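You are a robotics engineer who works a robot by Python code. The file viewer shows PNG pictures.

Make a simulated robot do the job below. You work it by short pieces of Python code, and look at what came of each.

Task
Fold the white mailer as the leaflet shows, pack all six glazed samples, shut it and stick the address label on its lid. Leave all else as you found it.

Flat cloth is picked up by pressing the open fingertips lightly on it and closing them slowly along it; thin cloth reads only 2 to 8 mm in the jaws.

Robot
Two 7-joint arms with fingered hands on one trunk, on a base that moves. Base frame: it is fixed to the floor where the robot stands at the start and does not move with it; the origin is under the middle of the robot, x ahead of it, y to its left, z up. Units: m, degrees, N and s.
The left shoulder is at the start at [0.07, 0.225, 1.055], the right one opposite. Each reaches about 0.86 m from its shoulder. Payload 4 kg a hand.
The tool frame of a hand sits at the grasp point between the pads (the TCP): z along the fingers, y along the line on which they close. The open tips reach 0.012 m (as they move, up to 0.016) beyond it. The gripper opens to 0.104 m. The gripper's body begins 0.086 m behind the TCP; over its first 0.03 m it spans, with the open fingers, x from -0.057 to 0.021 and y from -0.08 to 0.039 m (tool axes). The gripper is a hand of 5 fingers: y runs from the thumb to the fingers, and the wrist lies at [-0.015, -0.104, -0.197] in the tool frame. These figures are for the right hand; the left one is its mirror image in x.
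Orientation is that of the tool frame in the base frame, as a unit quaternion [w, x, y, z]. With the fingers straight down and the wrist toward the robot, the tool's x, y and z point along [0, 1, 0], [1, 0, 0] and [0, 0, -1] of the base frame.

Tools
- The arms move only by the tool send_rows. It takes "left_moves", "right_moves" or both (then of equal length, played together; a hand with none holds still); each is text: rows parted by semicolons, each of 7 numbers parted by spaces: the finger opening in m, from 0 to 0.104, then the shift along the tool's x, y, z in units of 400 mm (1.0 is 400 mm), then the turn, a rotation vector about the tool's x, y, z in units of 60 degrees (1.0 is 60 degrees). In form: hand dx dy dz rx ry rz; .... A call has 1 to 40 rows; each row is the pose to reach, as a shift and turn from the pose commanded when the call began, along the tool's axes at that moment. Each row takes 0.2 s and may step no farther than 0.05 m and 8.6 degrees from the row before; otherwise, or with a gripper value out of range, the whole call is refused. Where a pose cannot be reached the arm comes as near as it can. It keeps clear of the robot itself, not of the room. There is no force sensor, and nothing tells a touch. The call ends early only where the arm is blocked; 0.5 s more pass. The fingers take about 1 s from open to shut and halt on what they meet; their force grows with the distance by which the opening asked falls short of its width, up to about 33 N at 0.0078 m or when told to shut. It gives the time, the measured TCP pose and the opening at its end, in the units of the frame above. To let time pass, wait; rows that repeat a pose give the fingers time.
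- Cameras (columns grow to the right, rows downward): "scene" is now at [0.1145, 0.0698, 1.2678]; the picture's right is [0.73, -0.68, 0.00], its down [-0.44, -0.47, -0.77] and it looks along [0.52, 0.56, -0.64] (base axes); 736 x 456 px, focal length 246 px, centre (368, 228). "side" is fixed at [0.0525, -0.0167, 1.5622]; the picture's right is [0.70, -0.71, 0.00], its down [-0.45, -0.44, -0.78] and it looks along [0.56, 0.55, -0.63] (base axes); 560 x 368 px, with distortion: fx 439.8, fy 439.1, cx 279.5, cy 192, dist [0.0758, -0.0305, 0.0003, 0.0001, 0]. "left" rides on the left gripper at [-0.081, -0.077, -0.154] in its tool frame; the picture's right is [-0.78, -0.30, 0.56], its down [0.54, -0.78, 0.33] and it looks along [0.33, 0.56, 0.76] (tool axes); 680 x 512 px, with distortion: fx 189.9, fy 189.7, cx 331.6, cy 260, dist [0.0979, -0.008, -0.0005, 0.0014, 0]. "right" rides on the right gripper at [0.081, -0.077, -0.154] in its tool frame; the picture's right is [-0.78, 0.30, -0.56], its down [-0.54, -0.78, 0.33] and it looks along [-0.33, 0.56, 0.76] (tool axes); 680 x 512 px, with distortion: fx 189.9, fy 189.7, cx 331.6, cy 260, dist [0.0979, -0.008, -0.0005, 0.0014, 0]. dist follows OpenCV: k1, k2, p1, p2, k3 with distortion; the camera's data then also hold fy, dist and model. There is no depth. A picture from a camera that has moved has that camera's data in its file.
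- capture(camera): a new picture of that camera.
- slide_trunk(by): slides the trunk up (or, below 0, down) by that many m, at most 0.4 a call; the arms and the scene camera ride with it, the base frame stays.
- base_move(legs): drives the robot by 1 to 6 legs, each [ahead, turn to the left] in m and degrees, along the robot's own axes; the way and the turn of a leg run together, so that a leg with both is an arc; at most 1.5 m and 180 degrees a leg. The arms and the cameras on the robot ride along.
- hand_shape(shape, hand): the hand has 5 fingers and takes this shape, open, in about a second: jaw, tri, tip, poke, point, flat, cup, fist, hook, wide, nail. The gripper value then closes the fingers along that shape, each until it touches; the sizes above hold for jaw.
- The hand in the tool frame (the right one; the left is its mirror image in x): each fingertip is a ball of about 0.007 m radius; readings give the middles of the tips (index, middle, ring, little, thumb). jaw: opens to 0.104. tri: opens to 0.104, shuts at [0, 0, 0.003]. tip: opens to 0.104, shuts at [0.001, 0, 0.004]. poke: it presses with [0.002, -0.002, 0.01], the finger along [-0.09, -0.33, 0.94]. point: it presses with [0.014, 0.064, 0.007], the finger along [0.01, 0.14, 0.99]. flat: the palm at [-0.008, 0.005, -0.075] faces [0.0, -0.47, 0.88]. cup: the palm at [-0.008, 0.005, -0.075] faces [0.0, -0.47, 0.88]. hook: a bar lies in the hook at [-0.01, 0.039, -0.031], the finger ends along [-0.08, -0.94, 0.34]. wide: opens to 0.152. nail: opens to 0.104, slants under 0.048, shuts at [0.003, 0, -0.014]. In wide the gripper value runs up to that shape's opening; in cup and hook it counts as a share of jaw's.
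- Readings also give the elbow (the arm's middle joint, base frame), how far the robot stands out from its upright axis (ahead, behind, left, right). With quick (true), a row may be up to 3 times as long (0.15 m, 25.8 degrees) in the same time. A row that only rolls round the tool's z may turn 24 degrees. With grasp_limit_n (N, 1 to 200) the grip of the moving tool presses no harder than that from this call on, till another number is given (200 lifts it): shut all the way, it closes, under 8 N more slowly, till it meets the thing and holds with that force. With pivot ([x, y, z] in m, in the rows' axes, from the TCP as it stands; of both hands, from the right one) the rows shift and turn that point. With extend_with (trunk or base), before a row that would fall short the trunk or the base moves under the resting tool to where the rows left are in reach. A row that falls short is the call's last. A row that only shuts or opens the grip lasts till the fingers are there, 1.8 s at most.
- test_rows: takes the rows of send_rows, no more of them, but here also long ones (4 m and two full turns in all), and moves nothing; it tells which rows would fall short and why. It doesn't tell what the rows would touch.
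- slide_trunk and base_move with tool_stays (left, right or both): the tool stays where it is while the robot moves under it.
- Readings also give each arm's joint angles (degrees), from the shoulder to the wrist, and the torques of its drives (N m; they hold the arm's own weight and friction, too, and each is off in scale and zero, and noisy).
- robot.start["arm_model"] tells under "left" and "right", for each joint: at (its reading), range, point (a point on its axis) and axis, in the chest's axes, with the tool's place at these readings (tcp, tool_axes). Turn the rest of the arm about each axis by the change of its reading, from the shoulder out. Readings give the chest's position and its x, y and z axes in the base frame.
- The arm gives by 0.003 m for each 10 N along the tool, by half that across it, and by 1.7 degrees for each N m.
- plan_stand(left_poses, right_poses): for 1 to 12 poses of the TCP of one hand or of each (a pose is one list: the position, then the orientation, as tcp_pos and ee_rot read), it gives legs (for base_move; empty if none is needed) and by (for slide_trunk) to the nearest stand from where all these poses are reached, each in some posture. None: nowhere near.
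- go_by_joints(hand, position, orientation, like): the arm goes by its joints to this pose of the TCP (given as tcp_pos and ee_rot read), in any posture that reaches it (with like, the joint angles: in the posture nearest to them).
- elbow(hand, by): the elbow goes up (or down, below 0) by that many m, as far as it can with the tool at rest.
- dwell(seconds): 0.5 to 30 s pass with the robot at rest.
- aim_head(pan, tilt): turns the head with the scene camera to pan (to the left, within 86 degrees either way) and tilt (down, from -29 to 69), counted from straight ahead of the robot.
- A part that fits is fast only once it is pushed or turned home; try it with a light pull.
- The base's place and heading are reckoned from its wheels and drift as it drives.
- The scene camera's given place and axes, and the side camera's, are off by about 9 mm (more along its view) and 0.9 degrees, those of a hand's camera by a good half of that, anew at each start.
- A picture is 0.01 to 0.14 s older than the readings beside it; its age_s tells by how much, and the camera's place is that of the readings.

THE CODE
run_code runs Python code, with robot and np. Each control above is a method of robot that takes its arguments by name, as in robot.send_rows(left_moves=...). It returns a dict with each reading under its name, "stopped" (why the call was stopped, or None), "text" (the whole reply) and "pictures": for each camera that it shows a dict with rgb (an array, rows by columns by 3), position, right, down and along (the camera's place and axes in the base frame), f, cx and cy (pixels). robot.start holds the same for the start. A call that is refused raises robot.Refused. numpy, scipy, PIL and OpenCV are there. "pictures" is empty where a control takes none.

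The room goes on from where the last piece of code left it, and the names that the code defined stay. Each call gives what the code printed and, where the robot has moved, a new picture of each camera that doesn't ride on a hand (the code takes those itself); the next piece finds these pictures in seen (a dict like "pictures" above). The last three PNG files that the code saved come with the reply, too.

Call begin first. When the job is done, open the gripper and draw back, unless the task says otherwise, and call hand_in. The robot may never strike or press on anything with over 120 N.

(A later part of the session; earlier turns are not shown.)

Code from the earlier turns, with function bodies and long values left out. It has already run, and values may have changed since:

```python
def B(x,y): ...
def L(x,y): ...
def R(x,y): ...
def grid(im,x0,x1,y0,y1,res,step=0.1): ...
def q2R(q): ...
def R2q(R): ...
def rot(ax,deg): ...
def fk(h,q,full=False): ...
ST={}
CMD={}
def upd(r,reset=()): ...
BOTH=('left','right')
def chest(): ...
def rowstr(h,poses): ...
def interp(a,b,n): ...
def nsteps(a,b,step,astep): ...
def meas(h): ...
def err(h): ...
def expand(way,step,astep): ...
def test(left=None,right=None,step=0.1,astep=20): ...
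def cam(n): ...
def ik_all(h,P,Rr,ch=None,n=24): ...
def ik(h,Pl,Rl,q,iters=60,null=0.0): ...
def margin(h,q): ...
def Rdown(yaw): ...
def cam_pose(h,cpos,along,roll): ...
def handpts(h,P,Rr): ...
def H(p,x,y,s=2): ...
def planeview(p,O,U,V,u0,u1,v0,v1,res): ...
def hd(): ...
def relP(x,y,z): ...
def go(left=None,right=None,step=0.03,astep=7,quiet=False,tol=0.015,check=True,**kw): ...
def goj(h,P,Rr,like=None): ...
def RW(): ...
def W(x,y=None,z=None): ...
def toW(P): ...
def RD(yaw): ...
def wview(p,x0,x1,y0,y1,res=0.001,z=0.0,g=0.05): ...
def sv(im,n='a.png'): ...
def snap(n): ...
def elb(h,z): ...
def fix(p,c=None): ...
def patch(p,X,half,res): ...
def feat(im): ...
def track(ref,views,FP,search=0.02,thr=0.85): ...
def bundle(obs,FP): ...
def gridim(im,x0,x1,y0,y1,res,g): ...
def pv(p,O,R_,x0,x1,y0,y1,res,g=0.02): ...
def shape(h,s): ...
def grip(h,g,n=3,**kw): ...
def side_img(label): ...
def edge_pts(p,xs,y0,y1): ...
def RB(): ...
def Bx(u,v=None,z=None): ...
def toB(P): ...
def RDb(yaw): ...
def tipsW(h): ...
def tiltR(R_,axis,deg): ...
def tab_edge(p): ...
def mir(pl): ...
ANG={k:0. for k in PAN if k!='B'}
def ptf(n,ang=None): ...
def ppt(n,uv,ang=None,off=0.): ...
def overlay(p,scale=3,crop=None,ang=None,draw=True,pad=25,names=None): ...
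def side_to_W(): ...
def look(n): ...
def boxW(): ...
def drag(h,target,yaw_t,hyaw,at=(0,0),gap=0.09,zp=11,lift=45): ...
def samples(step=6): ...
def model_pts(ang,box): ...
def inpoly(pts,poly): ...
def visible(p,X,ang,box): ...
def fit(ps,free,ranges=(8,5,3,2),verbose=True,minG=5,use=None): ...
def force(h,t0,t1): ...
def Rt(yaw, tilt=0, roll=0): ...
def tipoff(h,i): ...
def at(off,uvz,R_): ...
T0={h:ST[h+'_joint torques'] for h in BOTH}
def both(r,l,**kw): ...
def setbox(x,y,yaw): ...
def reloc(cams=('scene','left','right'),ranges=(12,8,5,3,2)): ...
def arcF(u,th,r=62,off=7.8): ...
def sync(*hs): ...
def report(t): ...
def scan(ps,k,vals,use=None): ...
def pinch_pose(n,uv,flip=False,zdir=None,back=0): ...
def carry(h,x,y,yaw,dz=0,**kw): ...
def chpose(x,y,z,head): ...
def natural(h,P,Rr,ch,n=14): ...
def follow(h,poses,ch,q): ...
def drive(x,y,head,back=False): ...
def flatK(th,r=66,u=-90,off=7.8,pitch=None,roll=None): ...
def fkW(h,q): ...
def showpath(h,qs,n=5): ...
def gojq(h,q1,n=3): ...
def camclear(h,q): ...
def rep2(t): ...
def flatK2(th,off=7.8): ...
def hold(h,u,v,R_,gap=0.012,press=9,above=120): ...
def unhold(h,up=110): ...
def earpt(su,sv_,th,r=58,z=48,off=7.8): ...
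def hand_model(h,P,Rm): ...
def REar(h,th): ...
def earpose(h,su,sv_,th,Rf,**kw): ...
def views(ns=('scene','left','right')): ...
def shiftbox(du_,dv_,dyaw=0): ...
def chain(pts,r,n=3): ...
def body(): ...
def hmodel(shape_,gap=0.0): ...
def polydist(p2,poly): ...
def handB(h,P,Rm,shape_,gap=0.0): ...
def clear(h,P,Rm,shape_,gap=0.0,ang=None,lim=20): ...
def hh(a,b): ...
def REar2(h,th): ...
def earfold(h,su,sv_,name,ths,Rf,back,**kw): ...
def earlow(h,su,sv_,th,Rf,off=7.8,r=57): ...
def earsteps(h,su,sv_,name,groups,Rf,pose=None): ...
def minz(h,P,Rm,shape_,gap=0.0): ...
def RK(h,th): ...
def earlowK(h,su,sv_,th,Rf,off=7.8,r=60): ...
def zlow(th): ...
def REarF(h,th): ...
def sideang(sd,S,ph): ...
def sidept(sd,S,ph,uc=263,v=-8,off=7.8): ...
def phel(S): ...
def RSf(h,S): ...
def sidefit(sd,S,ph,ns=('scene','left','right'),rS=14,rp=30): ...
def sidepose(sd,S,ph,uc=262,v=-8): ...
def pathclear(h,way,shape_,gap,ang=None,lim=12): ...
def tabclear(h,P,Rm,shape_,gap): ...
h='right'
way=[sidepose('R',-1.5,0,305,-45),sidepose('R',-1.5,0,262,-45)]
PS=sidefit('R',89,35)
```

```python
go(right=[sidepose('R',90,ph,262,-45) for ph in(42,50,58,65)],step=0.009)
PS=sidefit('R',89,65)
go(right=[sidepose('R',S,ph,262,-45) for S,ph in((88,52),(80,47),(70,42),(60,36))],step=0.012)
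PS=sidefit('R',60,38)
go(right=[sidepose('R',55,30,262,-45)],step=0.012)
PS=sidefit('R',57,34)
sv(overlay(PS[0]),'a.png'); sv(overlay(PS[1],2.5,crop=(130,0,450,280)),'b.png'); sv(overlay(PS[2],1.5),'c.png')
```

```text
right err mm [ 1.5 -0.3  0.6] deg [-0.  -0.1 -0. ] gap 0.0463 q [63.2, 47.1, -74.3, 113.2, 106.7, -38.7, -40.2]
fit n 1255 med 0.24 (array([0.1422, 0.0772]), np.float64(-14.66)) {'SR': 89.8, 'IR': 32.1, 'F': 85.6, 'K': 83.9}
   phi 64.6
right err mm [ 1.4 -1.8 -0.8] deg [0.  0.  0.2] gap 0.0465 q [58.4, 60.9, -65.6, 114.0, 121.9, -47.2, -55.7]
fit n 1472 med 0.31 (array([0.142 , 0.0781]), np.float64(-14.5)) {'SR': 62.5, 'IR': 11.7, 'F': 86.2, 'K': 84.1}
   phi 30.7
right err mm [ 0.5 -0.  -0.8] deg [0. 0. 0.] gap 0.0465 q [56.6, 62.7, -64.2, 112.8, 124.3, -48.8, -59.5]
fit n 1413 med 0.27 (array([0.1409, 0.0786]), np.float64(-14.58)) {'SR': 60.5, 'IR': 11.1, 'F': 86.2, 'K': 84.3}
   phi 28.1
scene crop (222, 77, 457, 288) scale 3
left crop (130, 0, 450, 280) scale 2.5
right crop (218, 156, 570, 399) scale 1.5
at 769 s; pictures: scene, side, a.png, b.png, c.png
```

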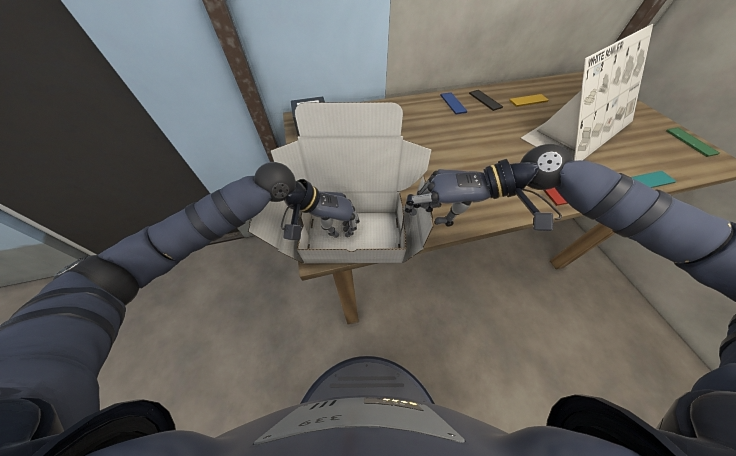

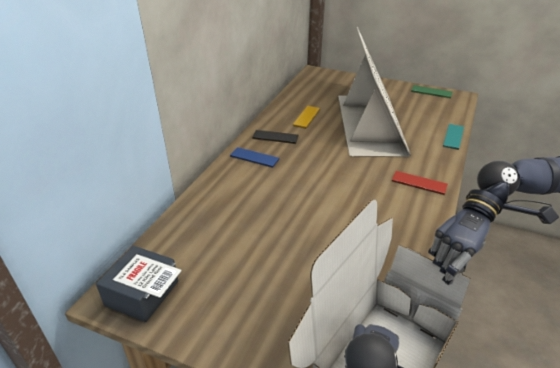

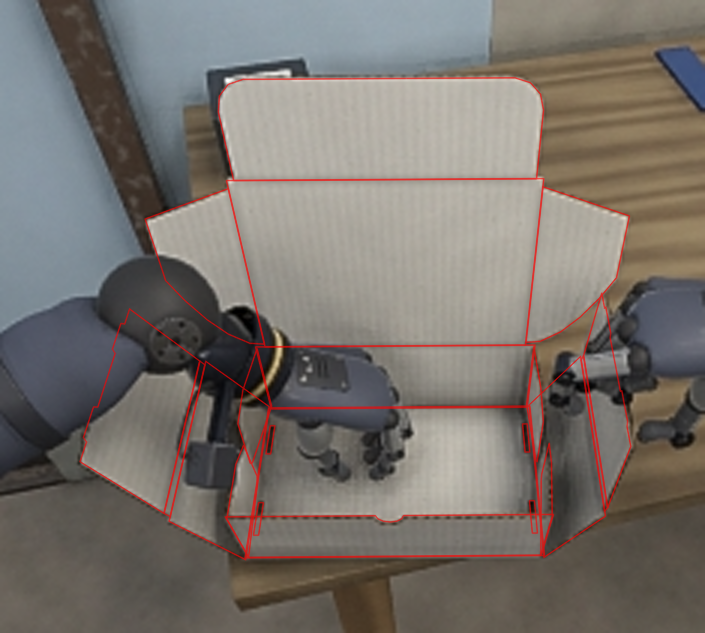

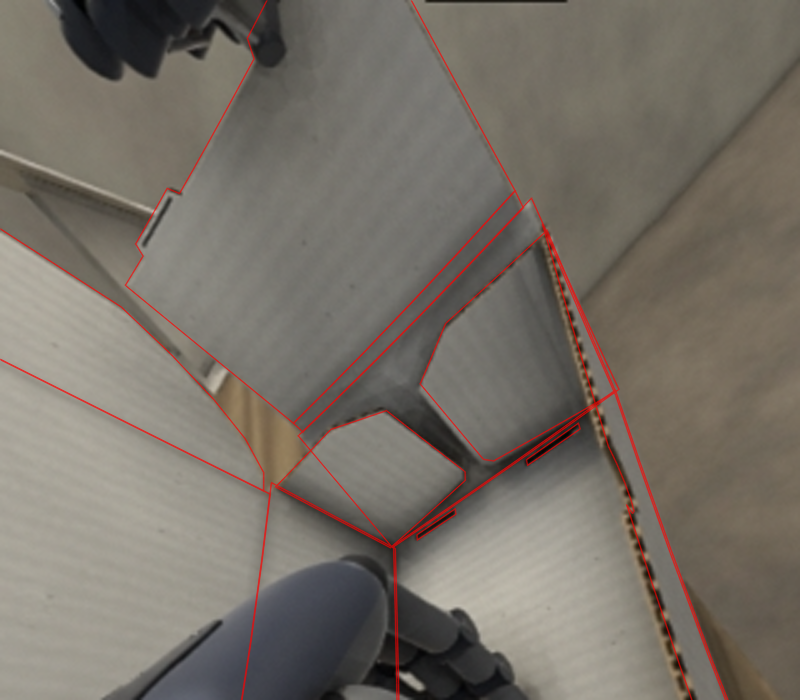

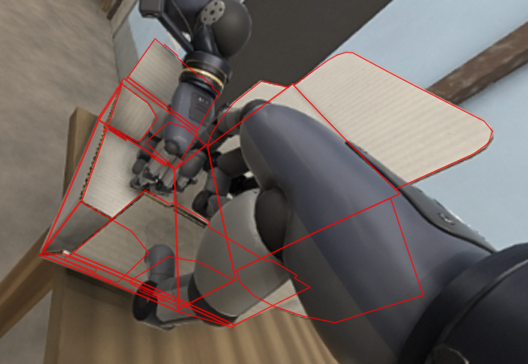

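```python
h='right'
P,Rm=CMD[h]; go(right=[(P+RB()@np.array([0.0,0,0.06]),Rm)],step=0.012,quiet=True)
shape(h,'jaw'); grip(h,0.054); print(ST['right_fingertips'])
def rollpose(sd,S,ph,r=None,off=7.8,v=-8,gap=None,tilt=None,wth=129.5):
    h='left' if sd=='L' else 'right'; su=-1 if sd=='L' else 1
    r=r or float(np.interp(ph,[60,90,135,180],[55,50,50,47]))
    t=float(np.interp(ph,[90,110,135,160,180],[26,20,10,4,0])) if tilt is None else tilt
    ft=sidept(sd,S,ph,202.2+r,v+2.5,off)
    if gap is None:
        gap=0.054 if ph<=90 else min(0.054,max(0,((wth-abs(ft[0]))/np.cos(np.radians(t))-14)/1000))
    R_=Rt(0 if sd=='L' else 180,t,0)
    P,_=at([-0.0025*su,gap/2+0.007,0.0037],ft,R_)
    return P,R_,round(gap,4)
for S,ph in [(60,28),(75,35),(90,50),(90,70),(90,90),(90,100),(90,110),(90,120),(90,135),(90,150),(90,165),(90,175),(90,180)]:
    P,Rm,g=rollpose('R',S,ph); th=toB(P+Rm@np.array([0,-g/2-0.007,0.003]))
    print(S,ph,toB(P).round(0),g,'thumb',th.round(0),{k:v for k,v in clear(h,P,Rm,'jaw',g,{**sideang('R',S,ph),'FR':90,'KR':90},lim=12).items() if k[-2:] not in('FR','KR')},hh((*CMD['left'],'jaw',0.012),(P,Rm,'jaw',g)))
PS=sidefit('R',60,28)
```

```text
[[0.0058, 0.0341, 0.004], [-0.0108, 0.0341, 0.004], [-0.0286, 0.0351, -0.0002], [-0.0428, 0.0363, -0.0128], [-0.0002, -0.0355, 0.0033]]
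60 28 [202.  -8. 115.] 0.054 thumb [231.  -8.  98.] {'index-IR': -1, 'rest-IR': -1} (160, 'body', 'index')
75 35 [161.  -8. 123.] 0.054 thumb [190.  -8. 105.] {'index-IR': -1, 'rest-IR': -1} (122, 'body', 'rest')
90 50 [113.  -8. 112.] 0.054 thumb [142.  -8.  94.] {'index-IR': -1, 'rest-IR': -1} (74, 'body', 'rest')
90 70 [102.  -8.  95.] 0.054 thumb [131.  -8.  78.] {'index-IR': -1, 'rest-IR': -1, 'thumb-SR': 2, 'thumb-PR': 2, 'thumb-IR': 6} (58, 'body', 'rest')
90 90 [99. -8. 77.] 0.054 thumb [128.  -8.  59.] {'index-IR': -1, 'rest-IR': -1, 'thumb-SR': -1, 'thumb-PR': 7} (52, 'body', 'index')
90 100 [98. -8. 70.] 0.054 thumb [128.  -8.  54.] {'index-IR': -1, 'rest-IR': -1, 'thumb-SR': -1, 'thumb-PR': 10} (50, 'body', 'index')
90 110 [99. -8. 62.] 0.0534 thumb [130.  -8.  48.] {'index-IR': -1, 'rest-IR': -1, 'thumb-SR': 0} (51, 'body', 'index')
90 120 [100.  -8.  56.] 0.0496 thumb [130.  -8.  45.] {'index-IR': -1, 'rest-IR': -1, 'thumb-SR': 0} (52, 'body', 'index')
90 135 [103.  -8.  48.] 0.042 thumb [130.  -8.  40.] {'index-IR': -1, 'rest-IR': -1, 'thumb-SR': 0} (52, 'body', 'index')
90 150 [107.  -8.  41.] 0.032 thumb [130.  -8.  35.] {'index-IR': -1, 'rest-IR': -1, 'thumb-SR': 0, 'thumb-PR': 11} (56, 'body', 'index')
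90 165 [112.  -8.  36.] 0.0207 thumb [130.  -8.  32.] {'index-IR': -1, 'rest-IR': -1, 'thumb-SR': 0, 'thumb-PR': 10} (62, 'body', 'index')
90 175 [116.  -8.  34.] 0.0126 thumb [130.  -8.  31.] {'index-SR': 9, 'index-IR': -1, 'rest-SR': 9, 'rest-IR': -1, 'thumb-SR': 0, 'thumb-PR': 11, 'thumb-IR': 10} (67, 'body', 'index')
90 180 [118.  -8.  33.] 0.0085 thumb [130.  -8.  30.] {'index-SR': 5, 'index-IR': -1, 'rest-SR': 5, 'rest-IR': -1, 'thumb-SR': 0, 'thumb-PR': 11, 'thumb-IR': 6} (70, 'body', 'index')
fit n 1505 med 0.32 (array([0.1408, 0.0787]), np.float64(-14.63)) {'SR': 60.5, 'IR': 14.1, 'F': 86.0, 'K': 84.3}
   phi 28.1
at 773 s; pictures: scene, side
```

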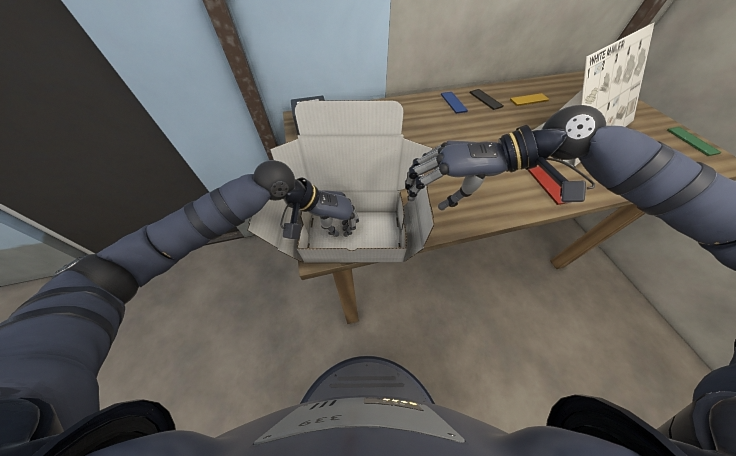

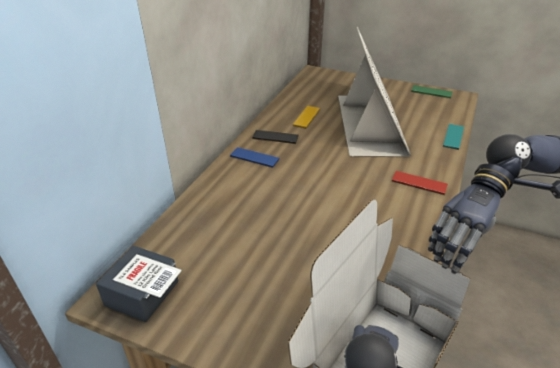

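```python
Pa,Ra,g=rollpose('R',60,28,off=22,gap=0.064)
way=[(Pa+[0,0,0.055],Ra,g),(Pa,Ra,g)]
print(pathclear(h,way,'jaw',None))
go(right=way,step=0.02); T0[h]=ST[h+'_joint torques']
go(right=[rollpose('R',S,ph,gap=0.064) for S,ph in[(60,28),(68,32),(76,37),(84,42),(90,48),(90,56),(90,64),(90,72)]]+[rollpose('R',90,81,gap=0.060),rollpose('R',90,90,gap=0.056)],step=0.009)
print(toB(tipsW(h)).round(1))
PS=sidefit('R',89,90,rp=16)
sv(overlay(PS[0]),'a.png'); sv(overlay(PS[1],2.5,crop=(130,0,450,280)),'b.png'); sv(overlay(PS[2],1.5),'c.png')
```

```text
{}
right err mm [ 0.4  0.2 -0.4] deg [ 0.1 -0.2 -0.3] gap 0.0627 q [53.9, 63.5, -60.1, 97.8, 134.0, -62.4, -75.8]
right err mm [ 1.4  0.  -0.3] deg [ 0.1 -0.2 -0.3] gap 0.0544 q [56.0, 50.4, -68.3, 101.5, 121.9, -48.2, -64.6]
[[ 67.5 -13.8  88. ]
 [ 69.    2.8  87.3]
 [ 68.7  20.2  92.4]
 [ 72.3  34.3 103.7]
 [132.2  -8.   57.1]]
fit n 1336 med 0.3 (array([0.1409, 0.0785]), np.float64(-14.65)) {'SR': 91.5, 'IR': 42.3, 'F': 85.6, 'K': 84.9}
   phi 87.3
scene crop (223, 76, 457, 287) scale 3
left crop (130, 0, 450, 280) scale 2.5
right crop (185, 134, 680, 439) scale 1.5
at 780 s; pictures: scene, side, a.png, b.png, c.png
```

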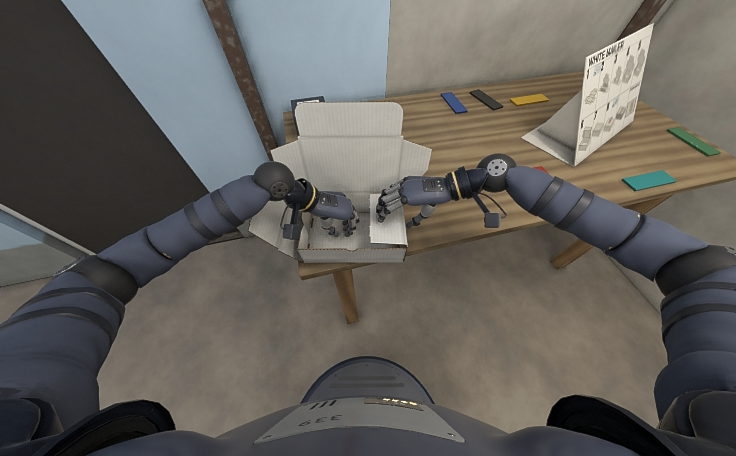

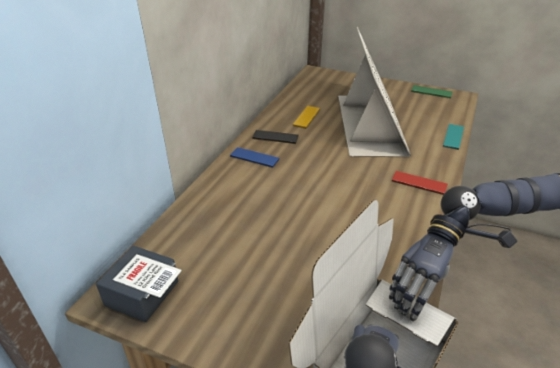

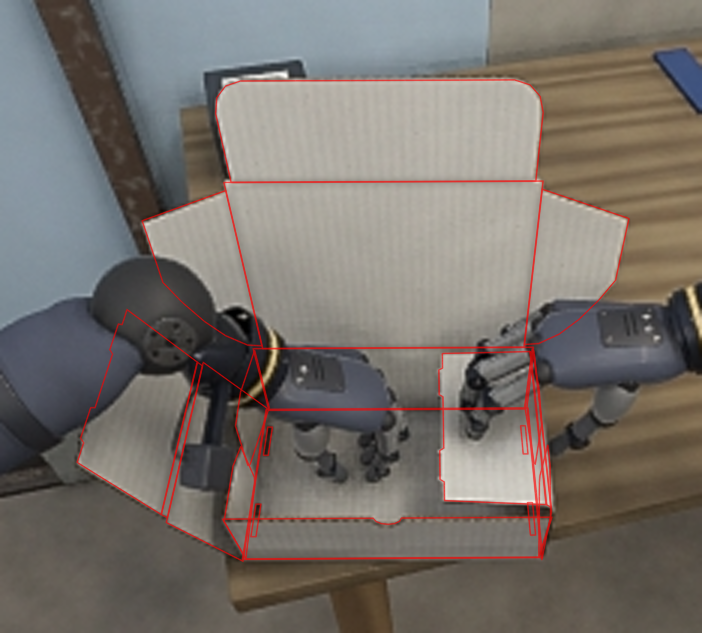

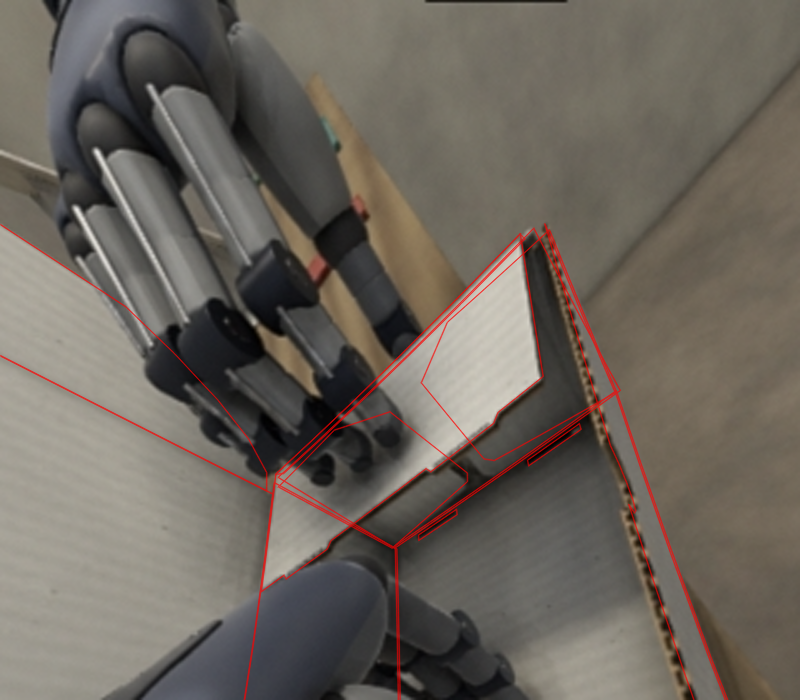

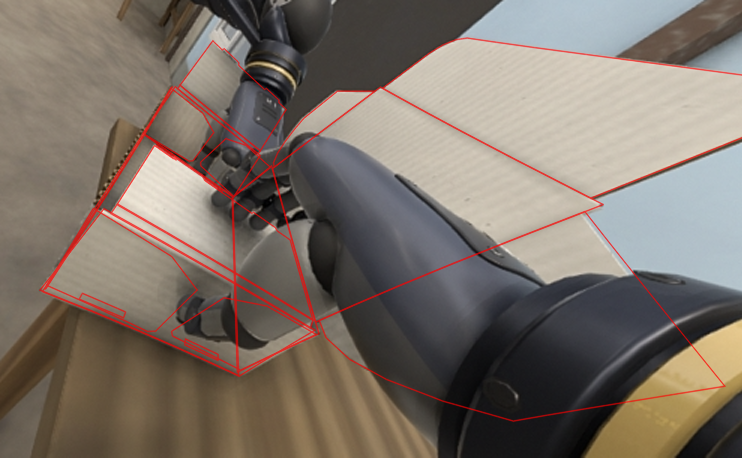

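```python
way=[rollpose('R',90,98,gap=0.056),rollpose('R',90,107,gap=0.0528)]+[rollpose('R',90,ph,wth=128.5) for ph in (120,130,140,150)]
print([w[2] for w in way])
go(right=way,step=0.012)
print(toB(tipsW(h)).round(1))
PS=sidefit('R',89,150,rp=12,rS=8)
sv(overlay(PS[0]),'a.png'); sv(overlay(PS[1],3.5,crop=(190,50,420,260)),'b.png'); sv(overlay(PS[2],1.5),'c.png')
```

```text
[0.056, 0.0528, np.float64(0.0486), np.float64(0.0437), np.float64(0.0379), np.float64(0.031)]
right err mm [1.3 1.6 1.4] deg [ 0.3 -0.1 -0.2] gap 0.0322 q [67.6, 46.4, -80.8, 102.8, 102.4, -52.1, -45.1]
[[ 87.4 -11.9  41.6]
 [ 85.8   4.6  42.2]
 [ 88.2  21.7  44.6]
 [ 87.7  36.8  57.4]
 [126.8  -7.   38.6]]
fit n 1288 med 0.25 (array([0.1415, 0.078 ]), np.float64(-14.41)) {'SR': 90.5, 'IR': 66.9, 'F': 85.7, 'K': 86.0}
   phi 141.9
scene crop (223, 78, 457, 287) scale 3
left crop (190, 50, 420, 260) scale 3.5
right crop (213, 29, 680, 512) scale 1.5
at 782 s; pictures: scene, side, a.png, b.png, c.png
```

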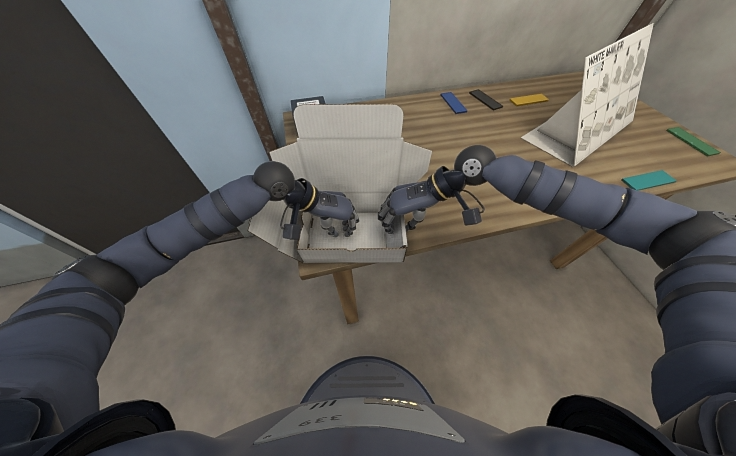

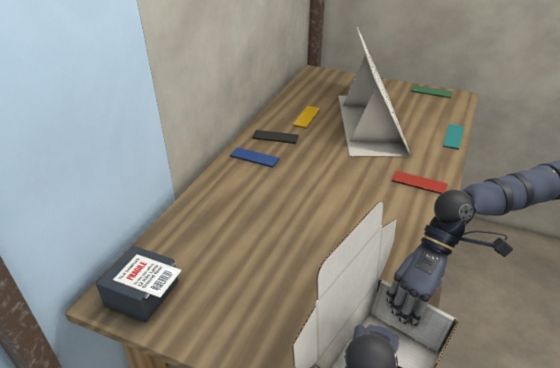

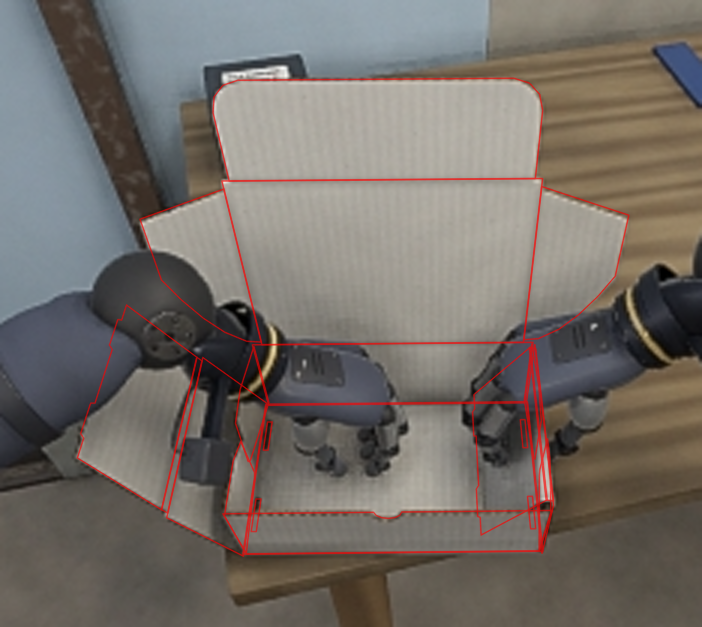

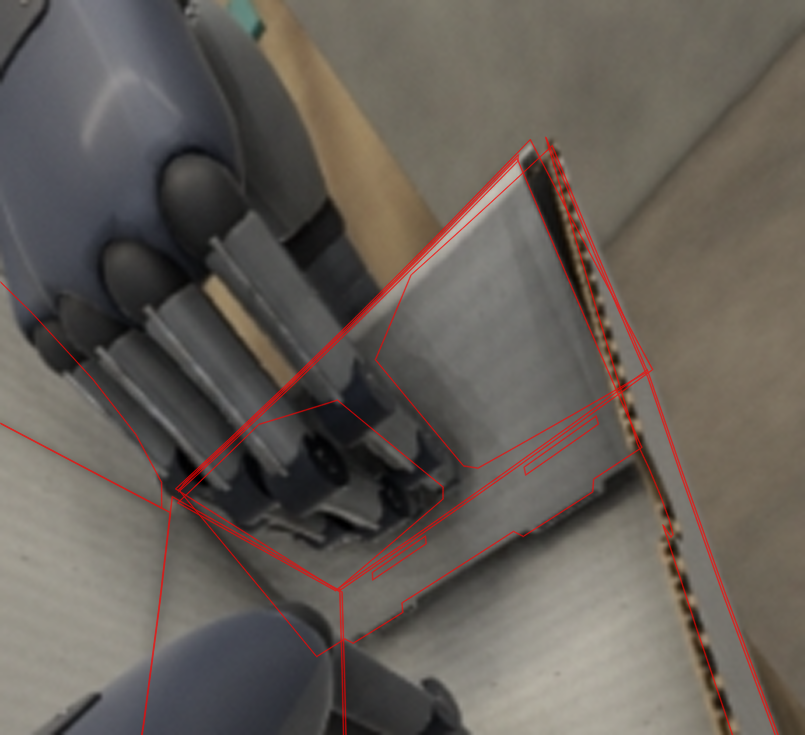

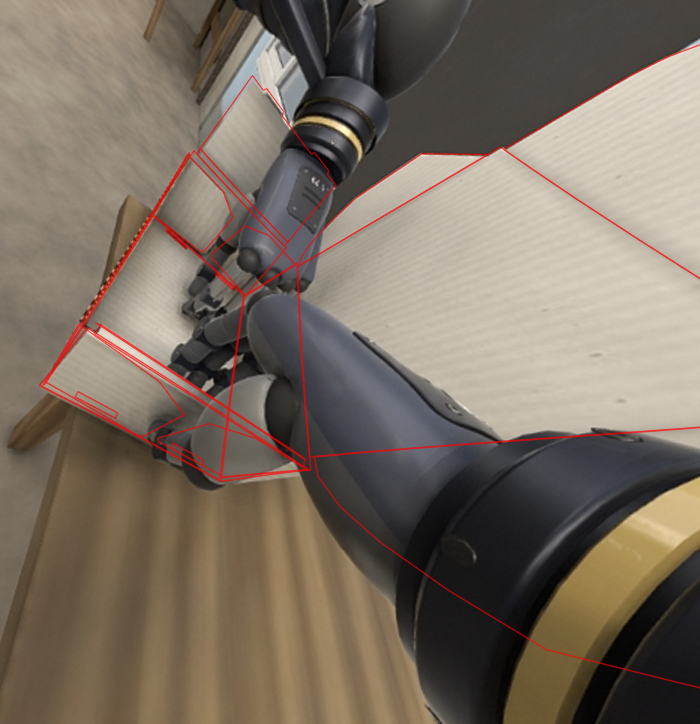

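```python
way=[rollpose('R',90,ph,wth=128.5) for ph in (158,166,173)]
print([w[2] for w in way])
go(right=way,step=0.008)
print(toB(tipsW(h)).round(1))
ANG.update(sideang('R',90,170)); p=look('left'); sv(overlay(p,4,crop=(220,80,400,250),draw=False),'a.png')
go(right=[rollpose('R',90,180,wth=128.5)],step=0.004); grip(h,0.003,n=3)
print(toB(tipsW(h)).round(1),ST['right_finger_gap'])
ANG.update(sideang('R',90,180)); p=look('left'); sv(overlay(p,4,crop=(220,80,400,250),draw=False),'b.png'); sv(overlay(p,4,crop=(220,80,400,250)),'c.png')
```

```text
[np.float64(0.0251), np.float64(0.0189), np.float64(0.0132)]
right err mm [-2.6 -0.1  4.6] deg [0.1 0.6 0.2] gap 0.0196 q [69.6, 45.3, -82.5, 102.6, 99.5, -54.8, -42.2]
[[ 96.7 -13.7  36.3]
 [ 96.    3.   37. ]
 [ 95.6  18.   39.8]
 [ 97.6  34.6  52.1]
 [125.9  -7.1  36.3]]
left crop (220, 80, 400, 250) scale 4
right err mm [-5.1  0.3  6.3] deg [0.2 0.9 0.3] gap 0.0185 q [70.2, 45.1, -82.9, 102.8, 98.5, -55.4, -41.2]
[[ 97.6 -14.8  37.3]
 [ 97.5   5.6  36.4]
 [ 97.6  21.2  41.8]
 [ 98.9  35.9  52.5]
 [127.1  -6.9  37.6]] 0.0174
left crop (220, 80, 400, 250) scale 4
left crop (220, 80, 400, 250) scale 4
at 785 s; pictures: scene, side, a.png, b.png, c.png
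```

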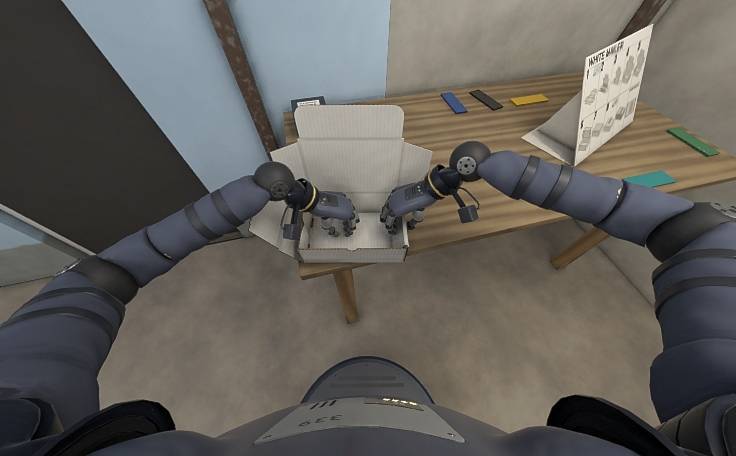

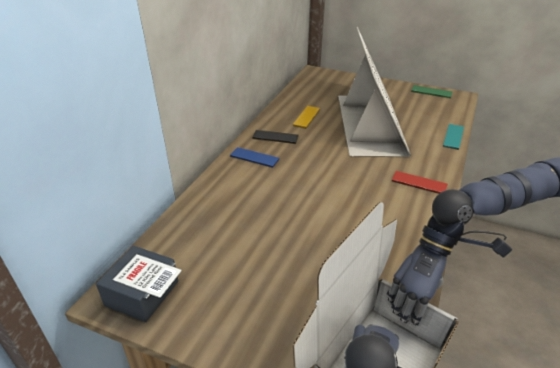

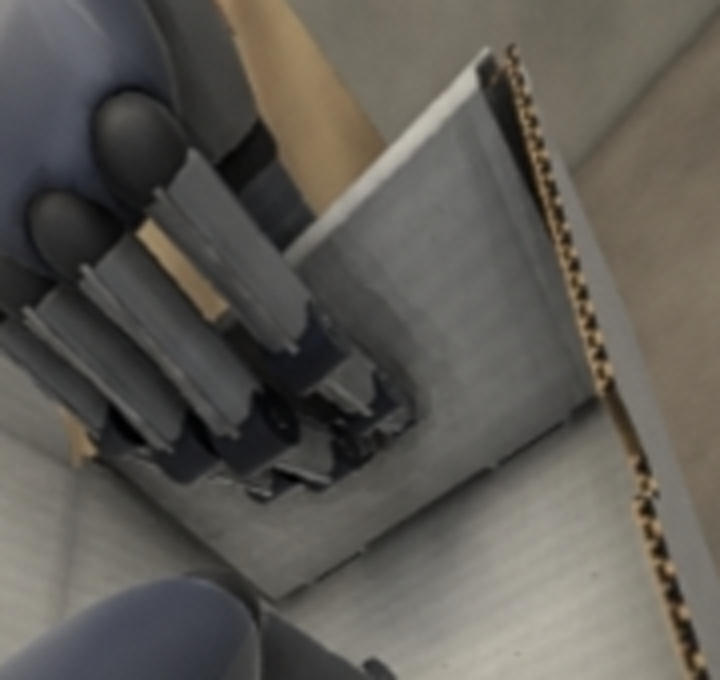

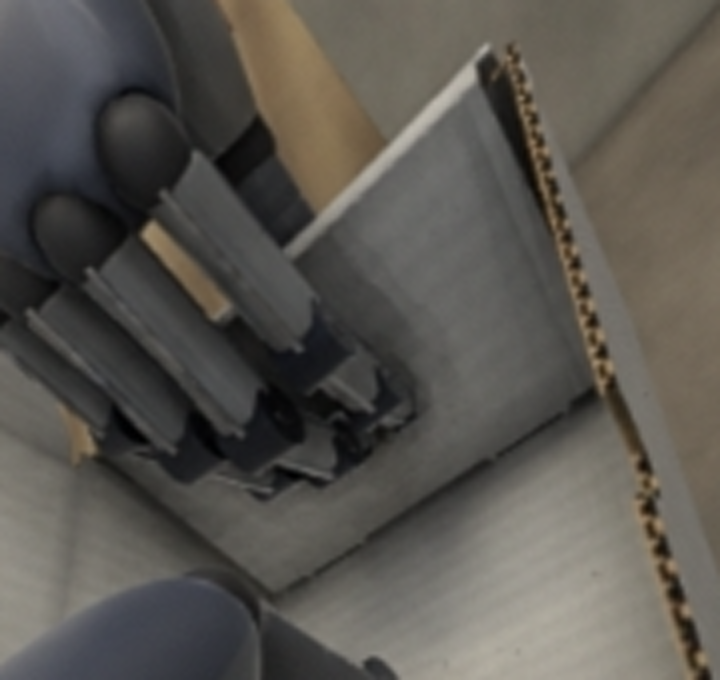

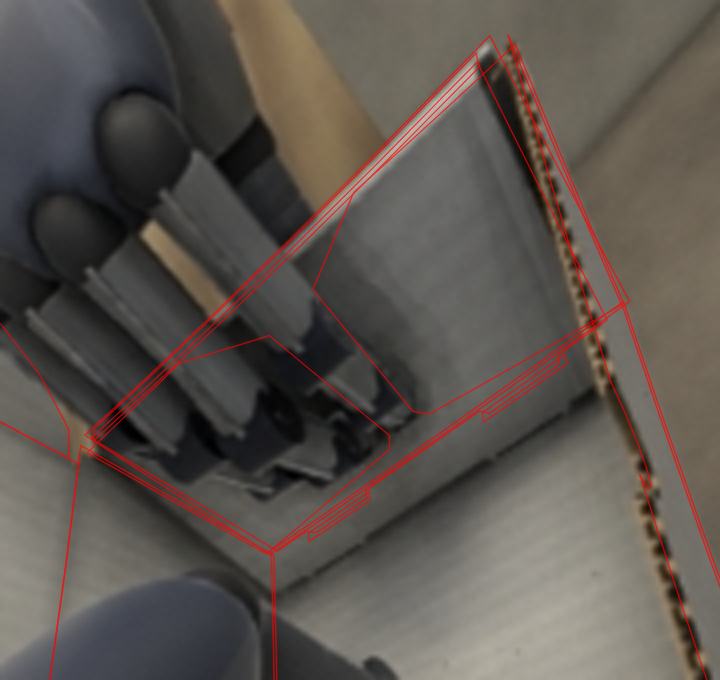

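```python
print(force(h,T0[h],ST[h+'_joint torques']))
Pm,Rm=meas(h)
go(right=[(Pm+[0,0,0.000],CMD[h][1],0.003)],step=0.003)
print(toB(tipsW(h)).round(1),ST['right_finger_gap'])
ANG.update(SR=90,PR=95,IR=70,FR=90,KR=90)
PS=views(('scene','left','right'))
fit(PS,['x','y','yaw','SR','PR','IR','F','K'],ranges=(5,3,2,1.5))
print(ppt('IR',[(202.2,0),(275.5,0),(278.5,0)]).round(1))
sv(overlay(PS[1],6,crop=(270,80,400,200),names=['SR','PR','IR','F','B']),'a.png'); sv(overlay(PS[1],6,crop=(270,150,400,250),draw=False),'b.png'); sv(overlay(PS[2],5,crop=(230,190,400,300),names=['SR','PR','IR','F','B']),'c.png')
```

```text
[-0.5 -1.7 11.8]
right err mm [ 3.9 -1.5 -1.8] deg [-0.2 -0.2  0.3] gap 0.0117 q [70.5, 44.8, -83.1, 102.6, 98.1, -56.5, -40.4]
[[108.3 -11.4  36.8]
 [108.1   1.1  37.3]
 [106.8  18.8  40.6]
 [107.   33.7  50.4]
 [126.4  -8.6  36.6]] 0.0117
fit n 1105 med 0.25 (array([0.142 , 0.0778]), np.float64(-14.25)) {'SR': 90.2, 'PR': 93.8, 'IR': 68.3, 'F': 85.8, 'K': 86.4}
[[114.5   0.   76.4]
 [ 92.3   0.    6.5]
 [ 91.4   0.    3.7]]
left crop (270, 80, 400, 200) scale 6
left crop (270, 150, 400, 250) scale 6
right crop (230, 190, 400, 300) scale 5
at 788 s; pictures: scene, side, a.png, b.png, c.png
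```

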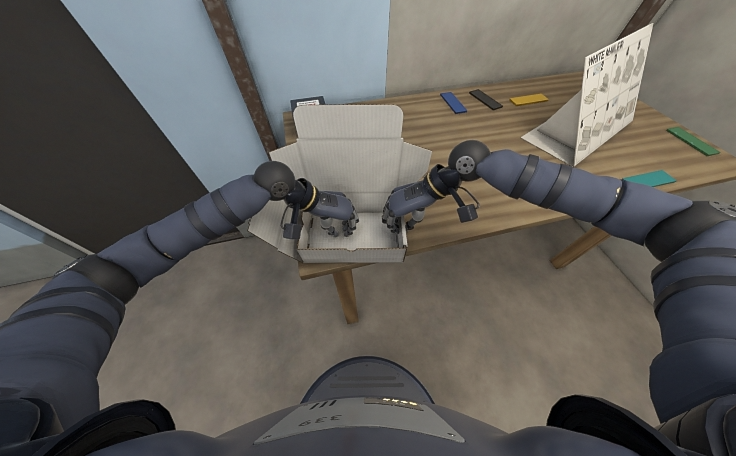

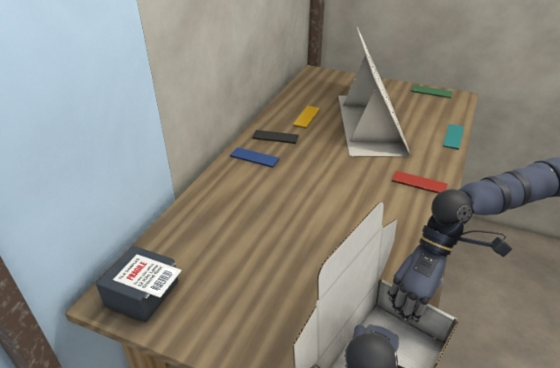

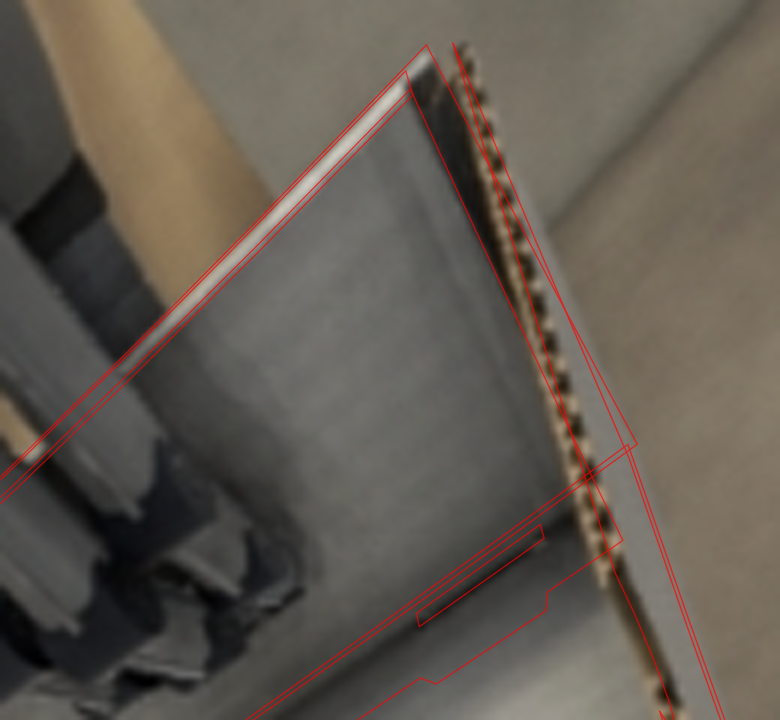

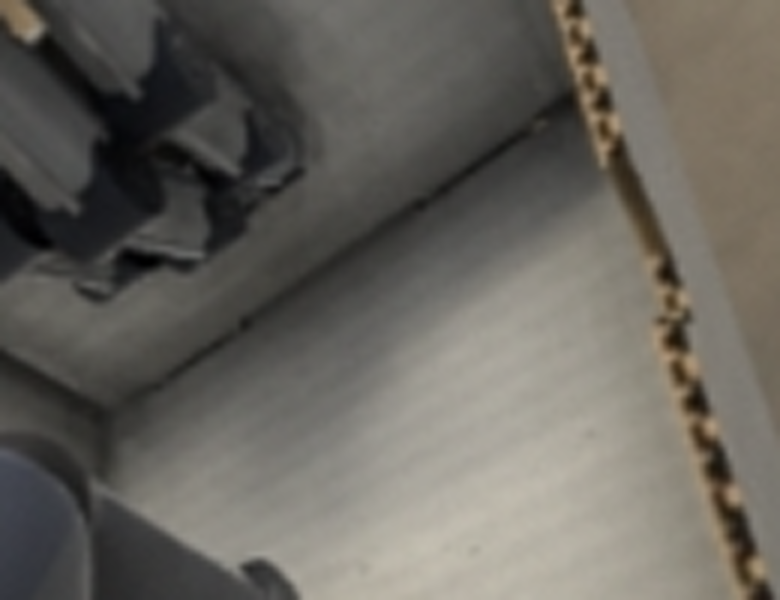

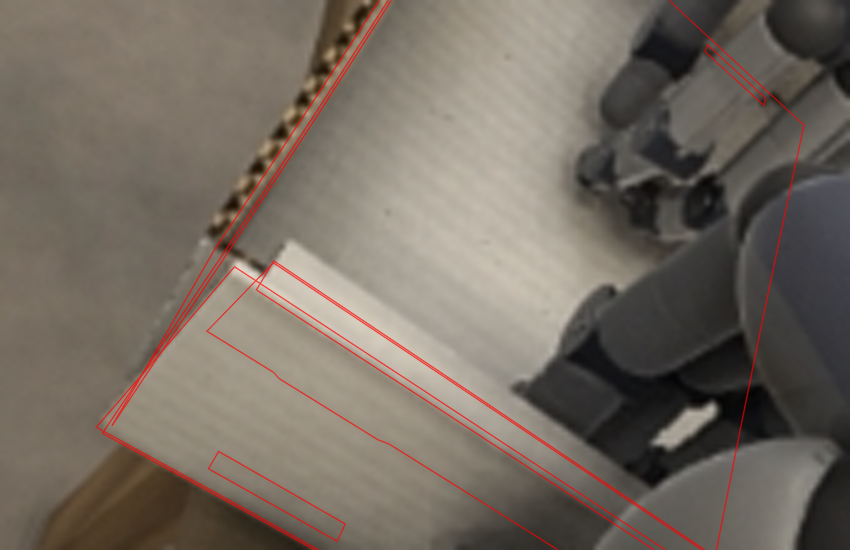

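```python
Pm,_=meas(h); go(right=[(Pm+RB()@np.array([0.0015,0,0]),CMD[h][1],0.003)],step=0.003)
print(toB(tipsW(h)).round(1),ST['right_finger_gap'])
sv(overlay(look('left'),6,crop=(270,150,400,250),draw=False),'a.png')
grip(h,0.016,n=3); grip(h,0.03,n=3)
print(toB(tipsW(h)).round(1),ST['right_finger_gap'])
ANG.update(SR=90,PR=90,IR=88)
sv(overlay(look('left'),6,crop=(270,150,400,250),draw=False),'b.png'); sv(overlay(look('right'),5,crop=(230,190,400,300),names=['SR','PR','IR','F','B']),'c.png')
```

```text
right err mm [-1.3 -0.1  1.4] deg [0.1 0.1 0.4] gap 0.0114 q [70.2, 45.4, -82.9, 103.0, 98.3, -56.2, -40.9]
[[107.4 -12.   38.2]
 [108.1   0.8  37.6]
 [106.5  18.6  42.2]
 [106.8  33.5  52.1]
 [125.5  -9.7  38.9]] 0.0114
left crop (270, 150, 400, 250) scale 6
[[ 96.8 -14.4  33.9]
 [ 97.1   2.8  34.8]
 [ 96.8  18.7  38.1]
 [ 94.3  34.5  50. ]
 [141.4  -9.1  34.7]] 0.0294
left crop (270, 150, 400, 250) scale 6
right crop (230, 190, 400, 300) scale 5
at 791 s; pictures: scene, side, a.png, b.png, c.png
```

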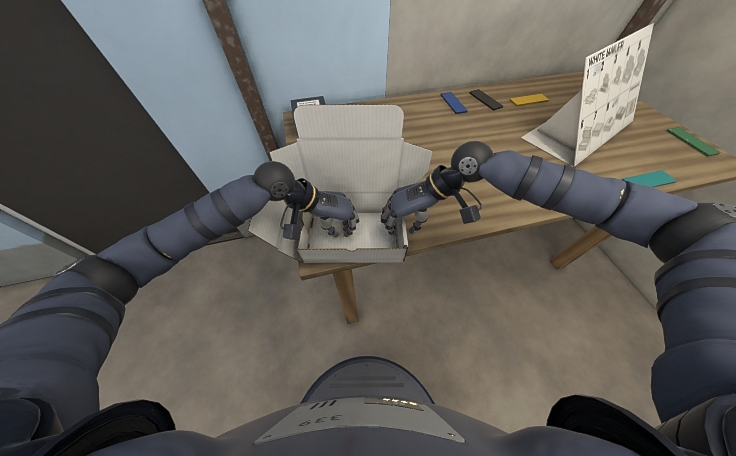

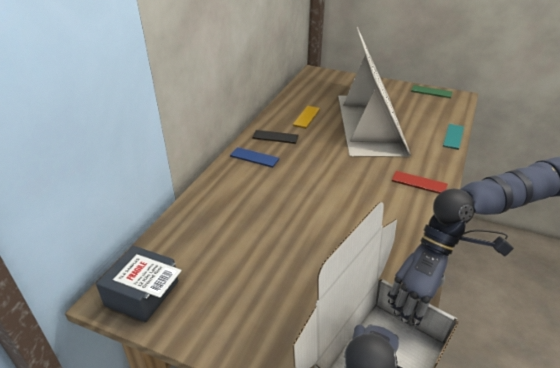

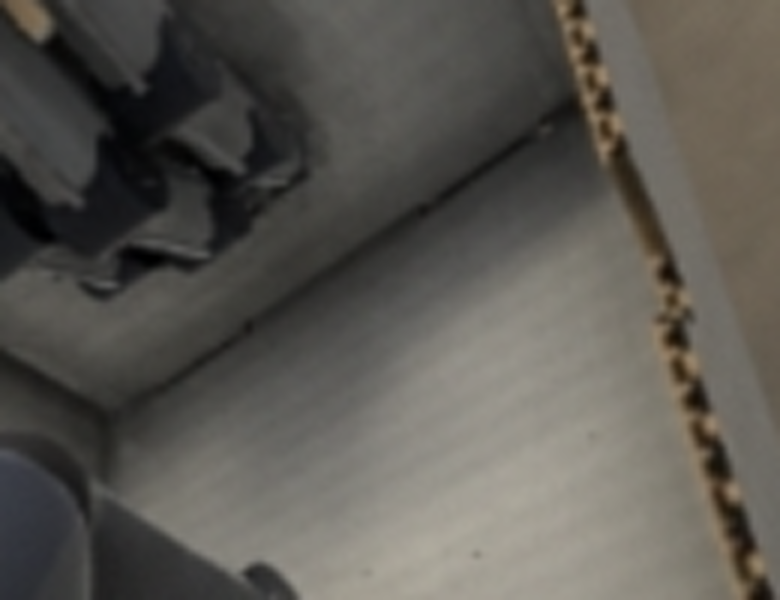

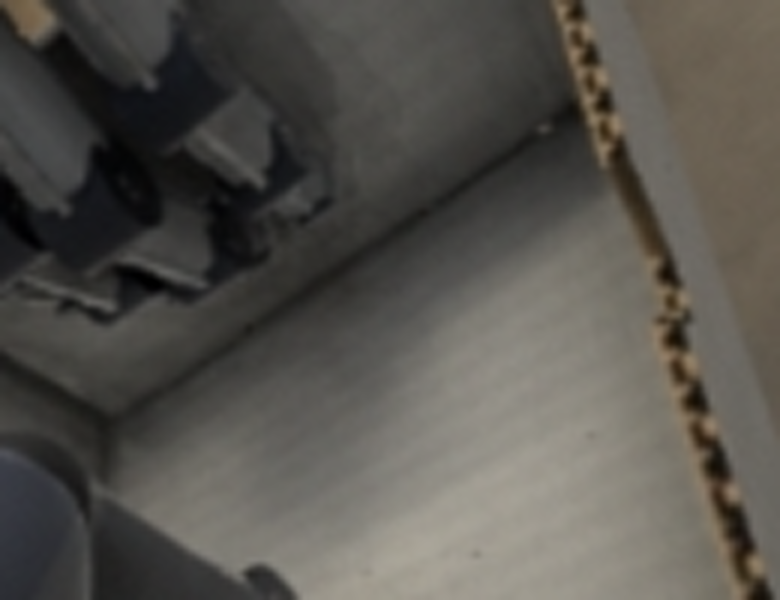

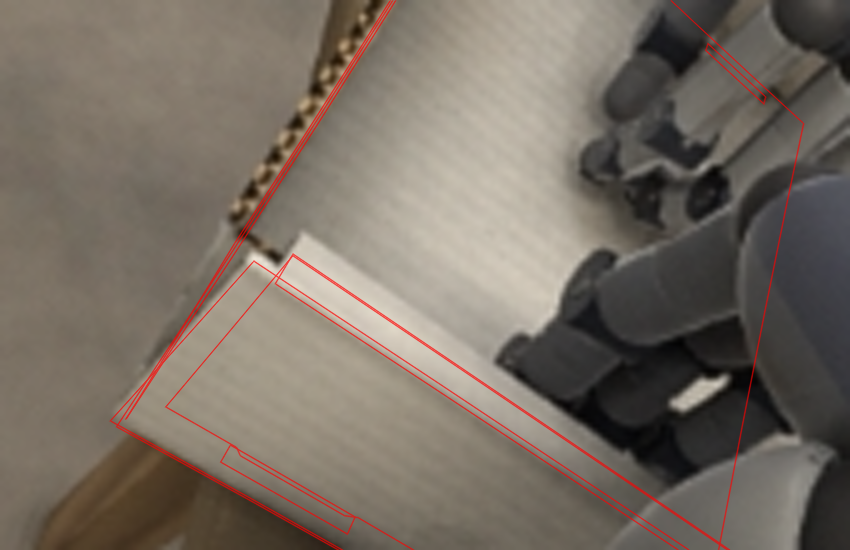

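```python
ANG.update(SR=90,PR=90,IR=89,FR=90,KR=90)
P,Rm=CMD['right']; go(right=[(P+[0,0,0.10],Rm)],step=0.02,quiet=True)
unhold('left',up=185); sync(*BOTH)
PS=views(('scene','left','right')); fit(PS,['x','y','yaw','SR','SL','IL','F','K'],ranges=(5,3,2))
sv(overlay(PS[0]),'a.png')
h='left'; S0=ANG['SL']; ph0=ANG['PL']+ANG['IL']; print(S0,ph0)
P1,R1=sidepose('L',S0-3,ph0-1,305,-8)
way=[(Bx(-150,-10,200),Rt(6,15,0)),(P1+[0,0,0.05],R1)]
print(pathclear(h,way,'jaw',0.012,lim=25)); go(left=way)
shape(h,'nail'); grip(h,0.046)
Rhr=Rt(168,0,-2)
hold('right',35,0,Rhr,0.012,press=13,above=135)
fit(views(('scene','left','right')),['x','y','yaw','SL','IL','F','K'],ranges=(5,3,2))
way=[sidepose('L',S0-3,ph0-1,305,-8),sidepose('L',S0-2.5,ph0-1,262,-8)]
print(pathclear(h,way,'nail',0.046))
sv(overlay(look('right'),2.5,crop=(230,20,560,300)),'b.png')
```

```text
fit n 1712 med 0.29 (array([0.1421, 0.077 ]), np.float64(-14.28)) {'SR': 89.9, 'SL': 58.9, 'IL': -2.6, 'F': 86.5, 'K': 86.5}
scene crop (222, 76, 458, 288) scale 3
58.891319666843145 -1.6177720518356353
{}
left err mm [ 0.1 -0.4  0.2] deg [ 0.3 -0.1  0. ] gap 0.0108 q [42.9, 60.0, -27.6, 99.9, 124.1, -78.1, -58.0]
hold right [ 8.4 -1.  30.3] [10.2  9.3 13.7 25.8  9.6] [73.0, 34.1, -91.3, 103.1, 77.7, -45.8, -10.3]
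fit n 1402 med 0.26 (array([0.1422, 0.0775]), np.float64(-14.37)) {'SL': 58.1, 'IL': -3.3, 'F': 86.1, 'K': 86.7}
{'thumb-IL': 4, 'rest-IL': 12}
right crop (230, 20, 560, 300) scale 2.5
at 808 s; pictures: scene, side, a.png, b.png
```

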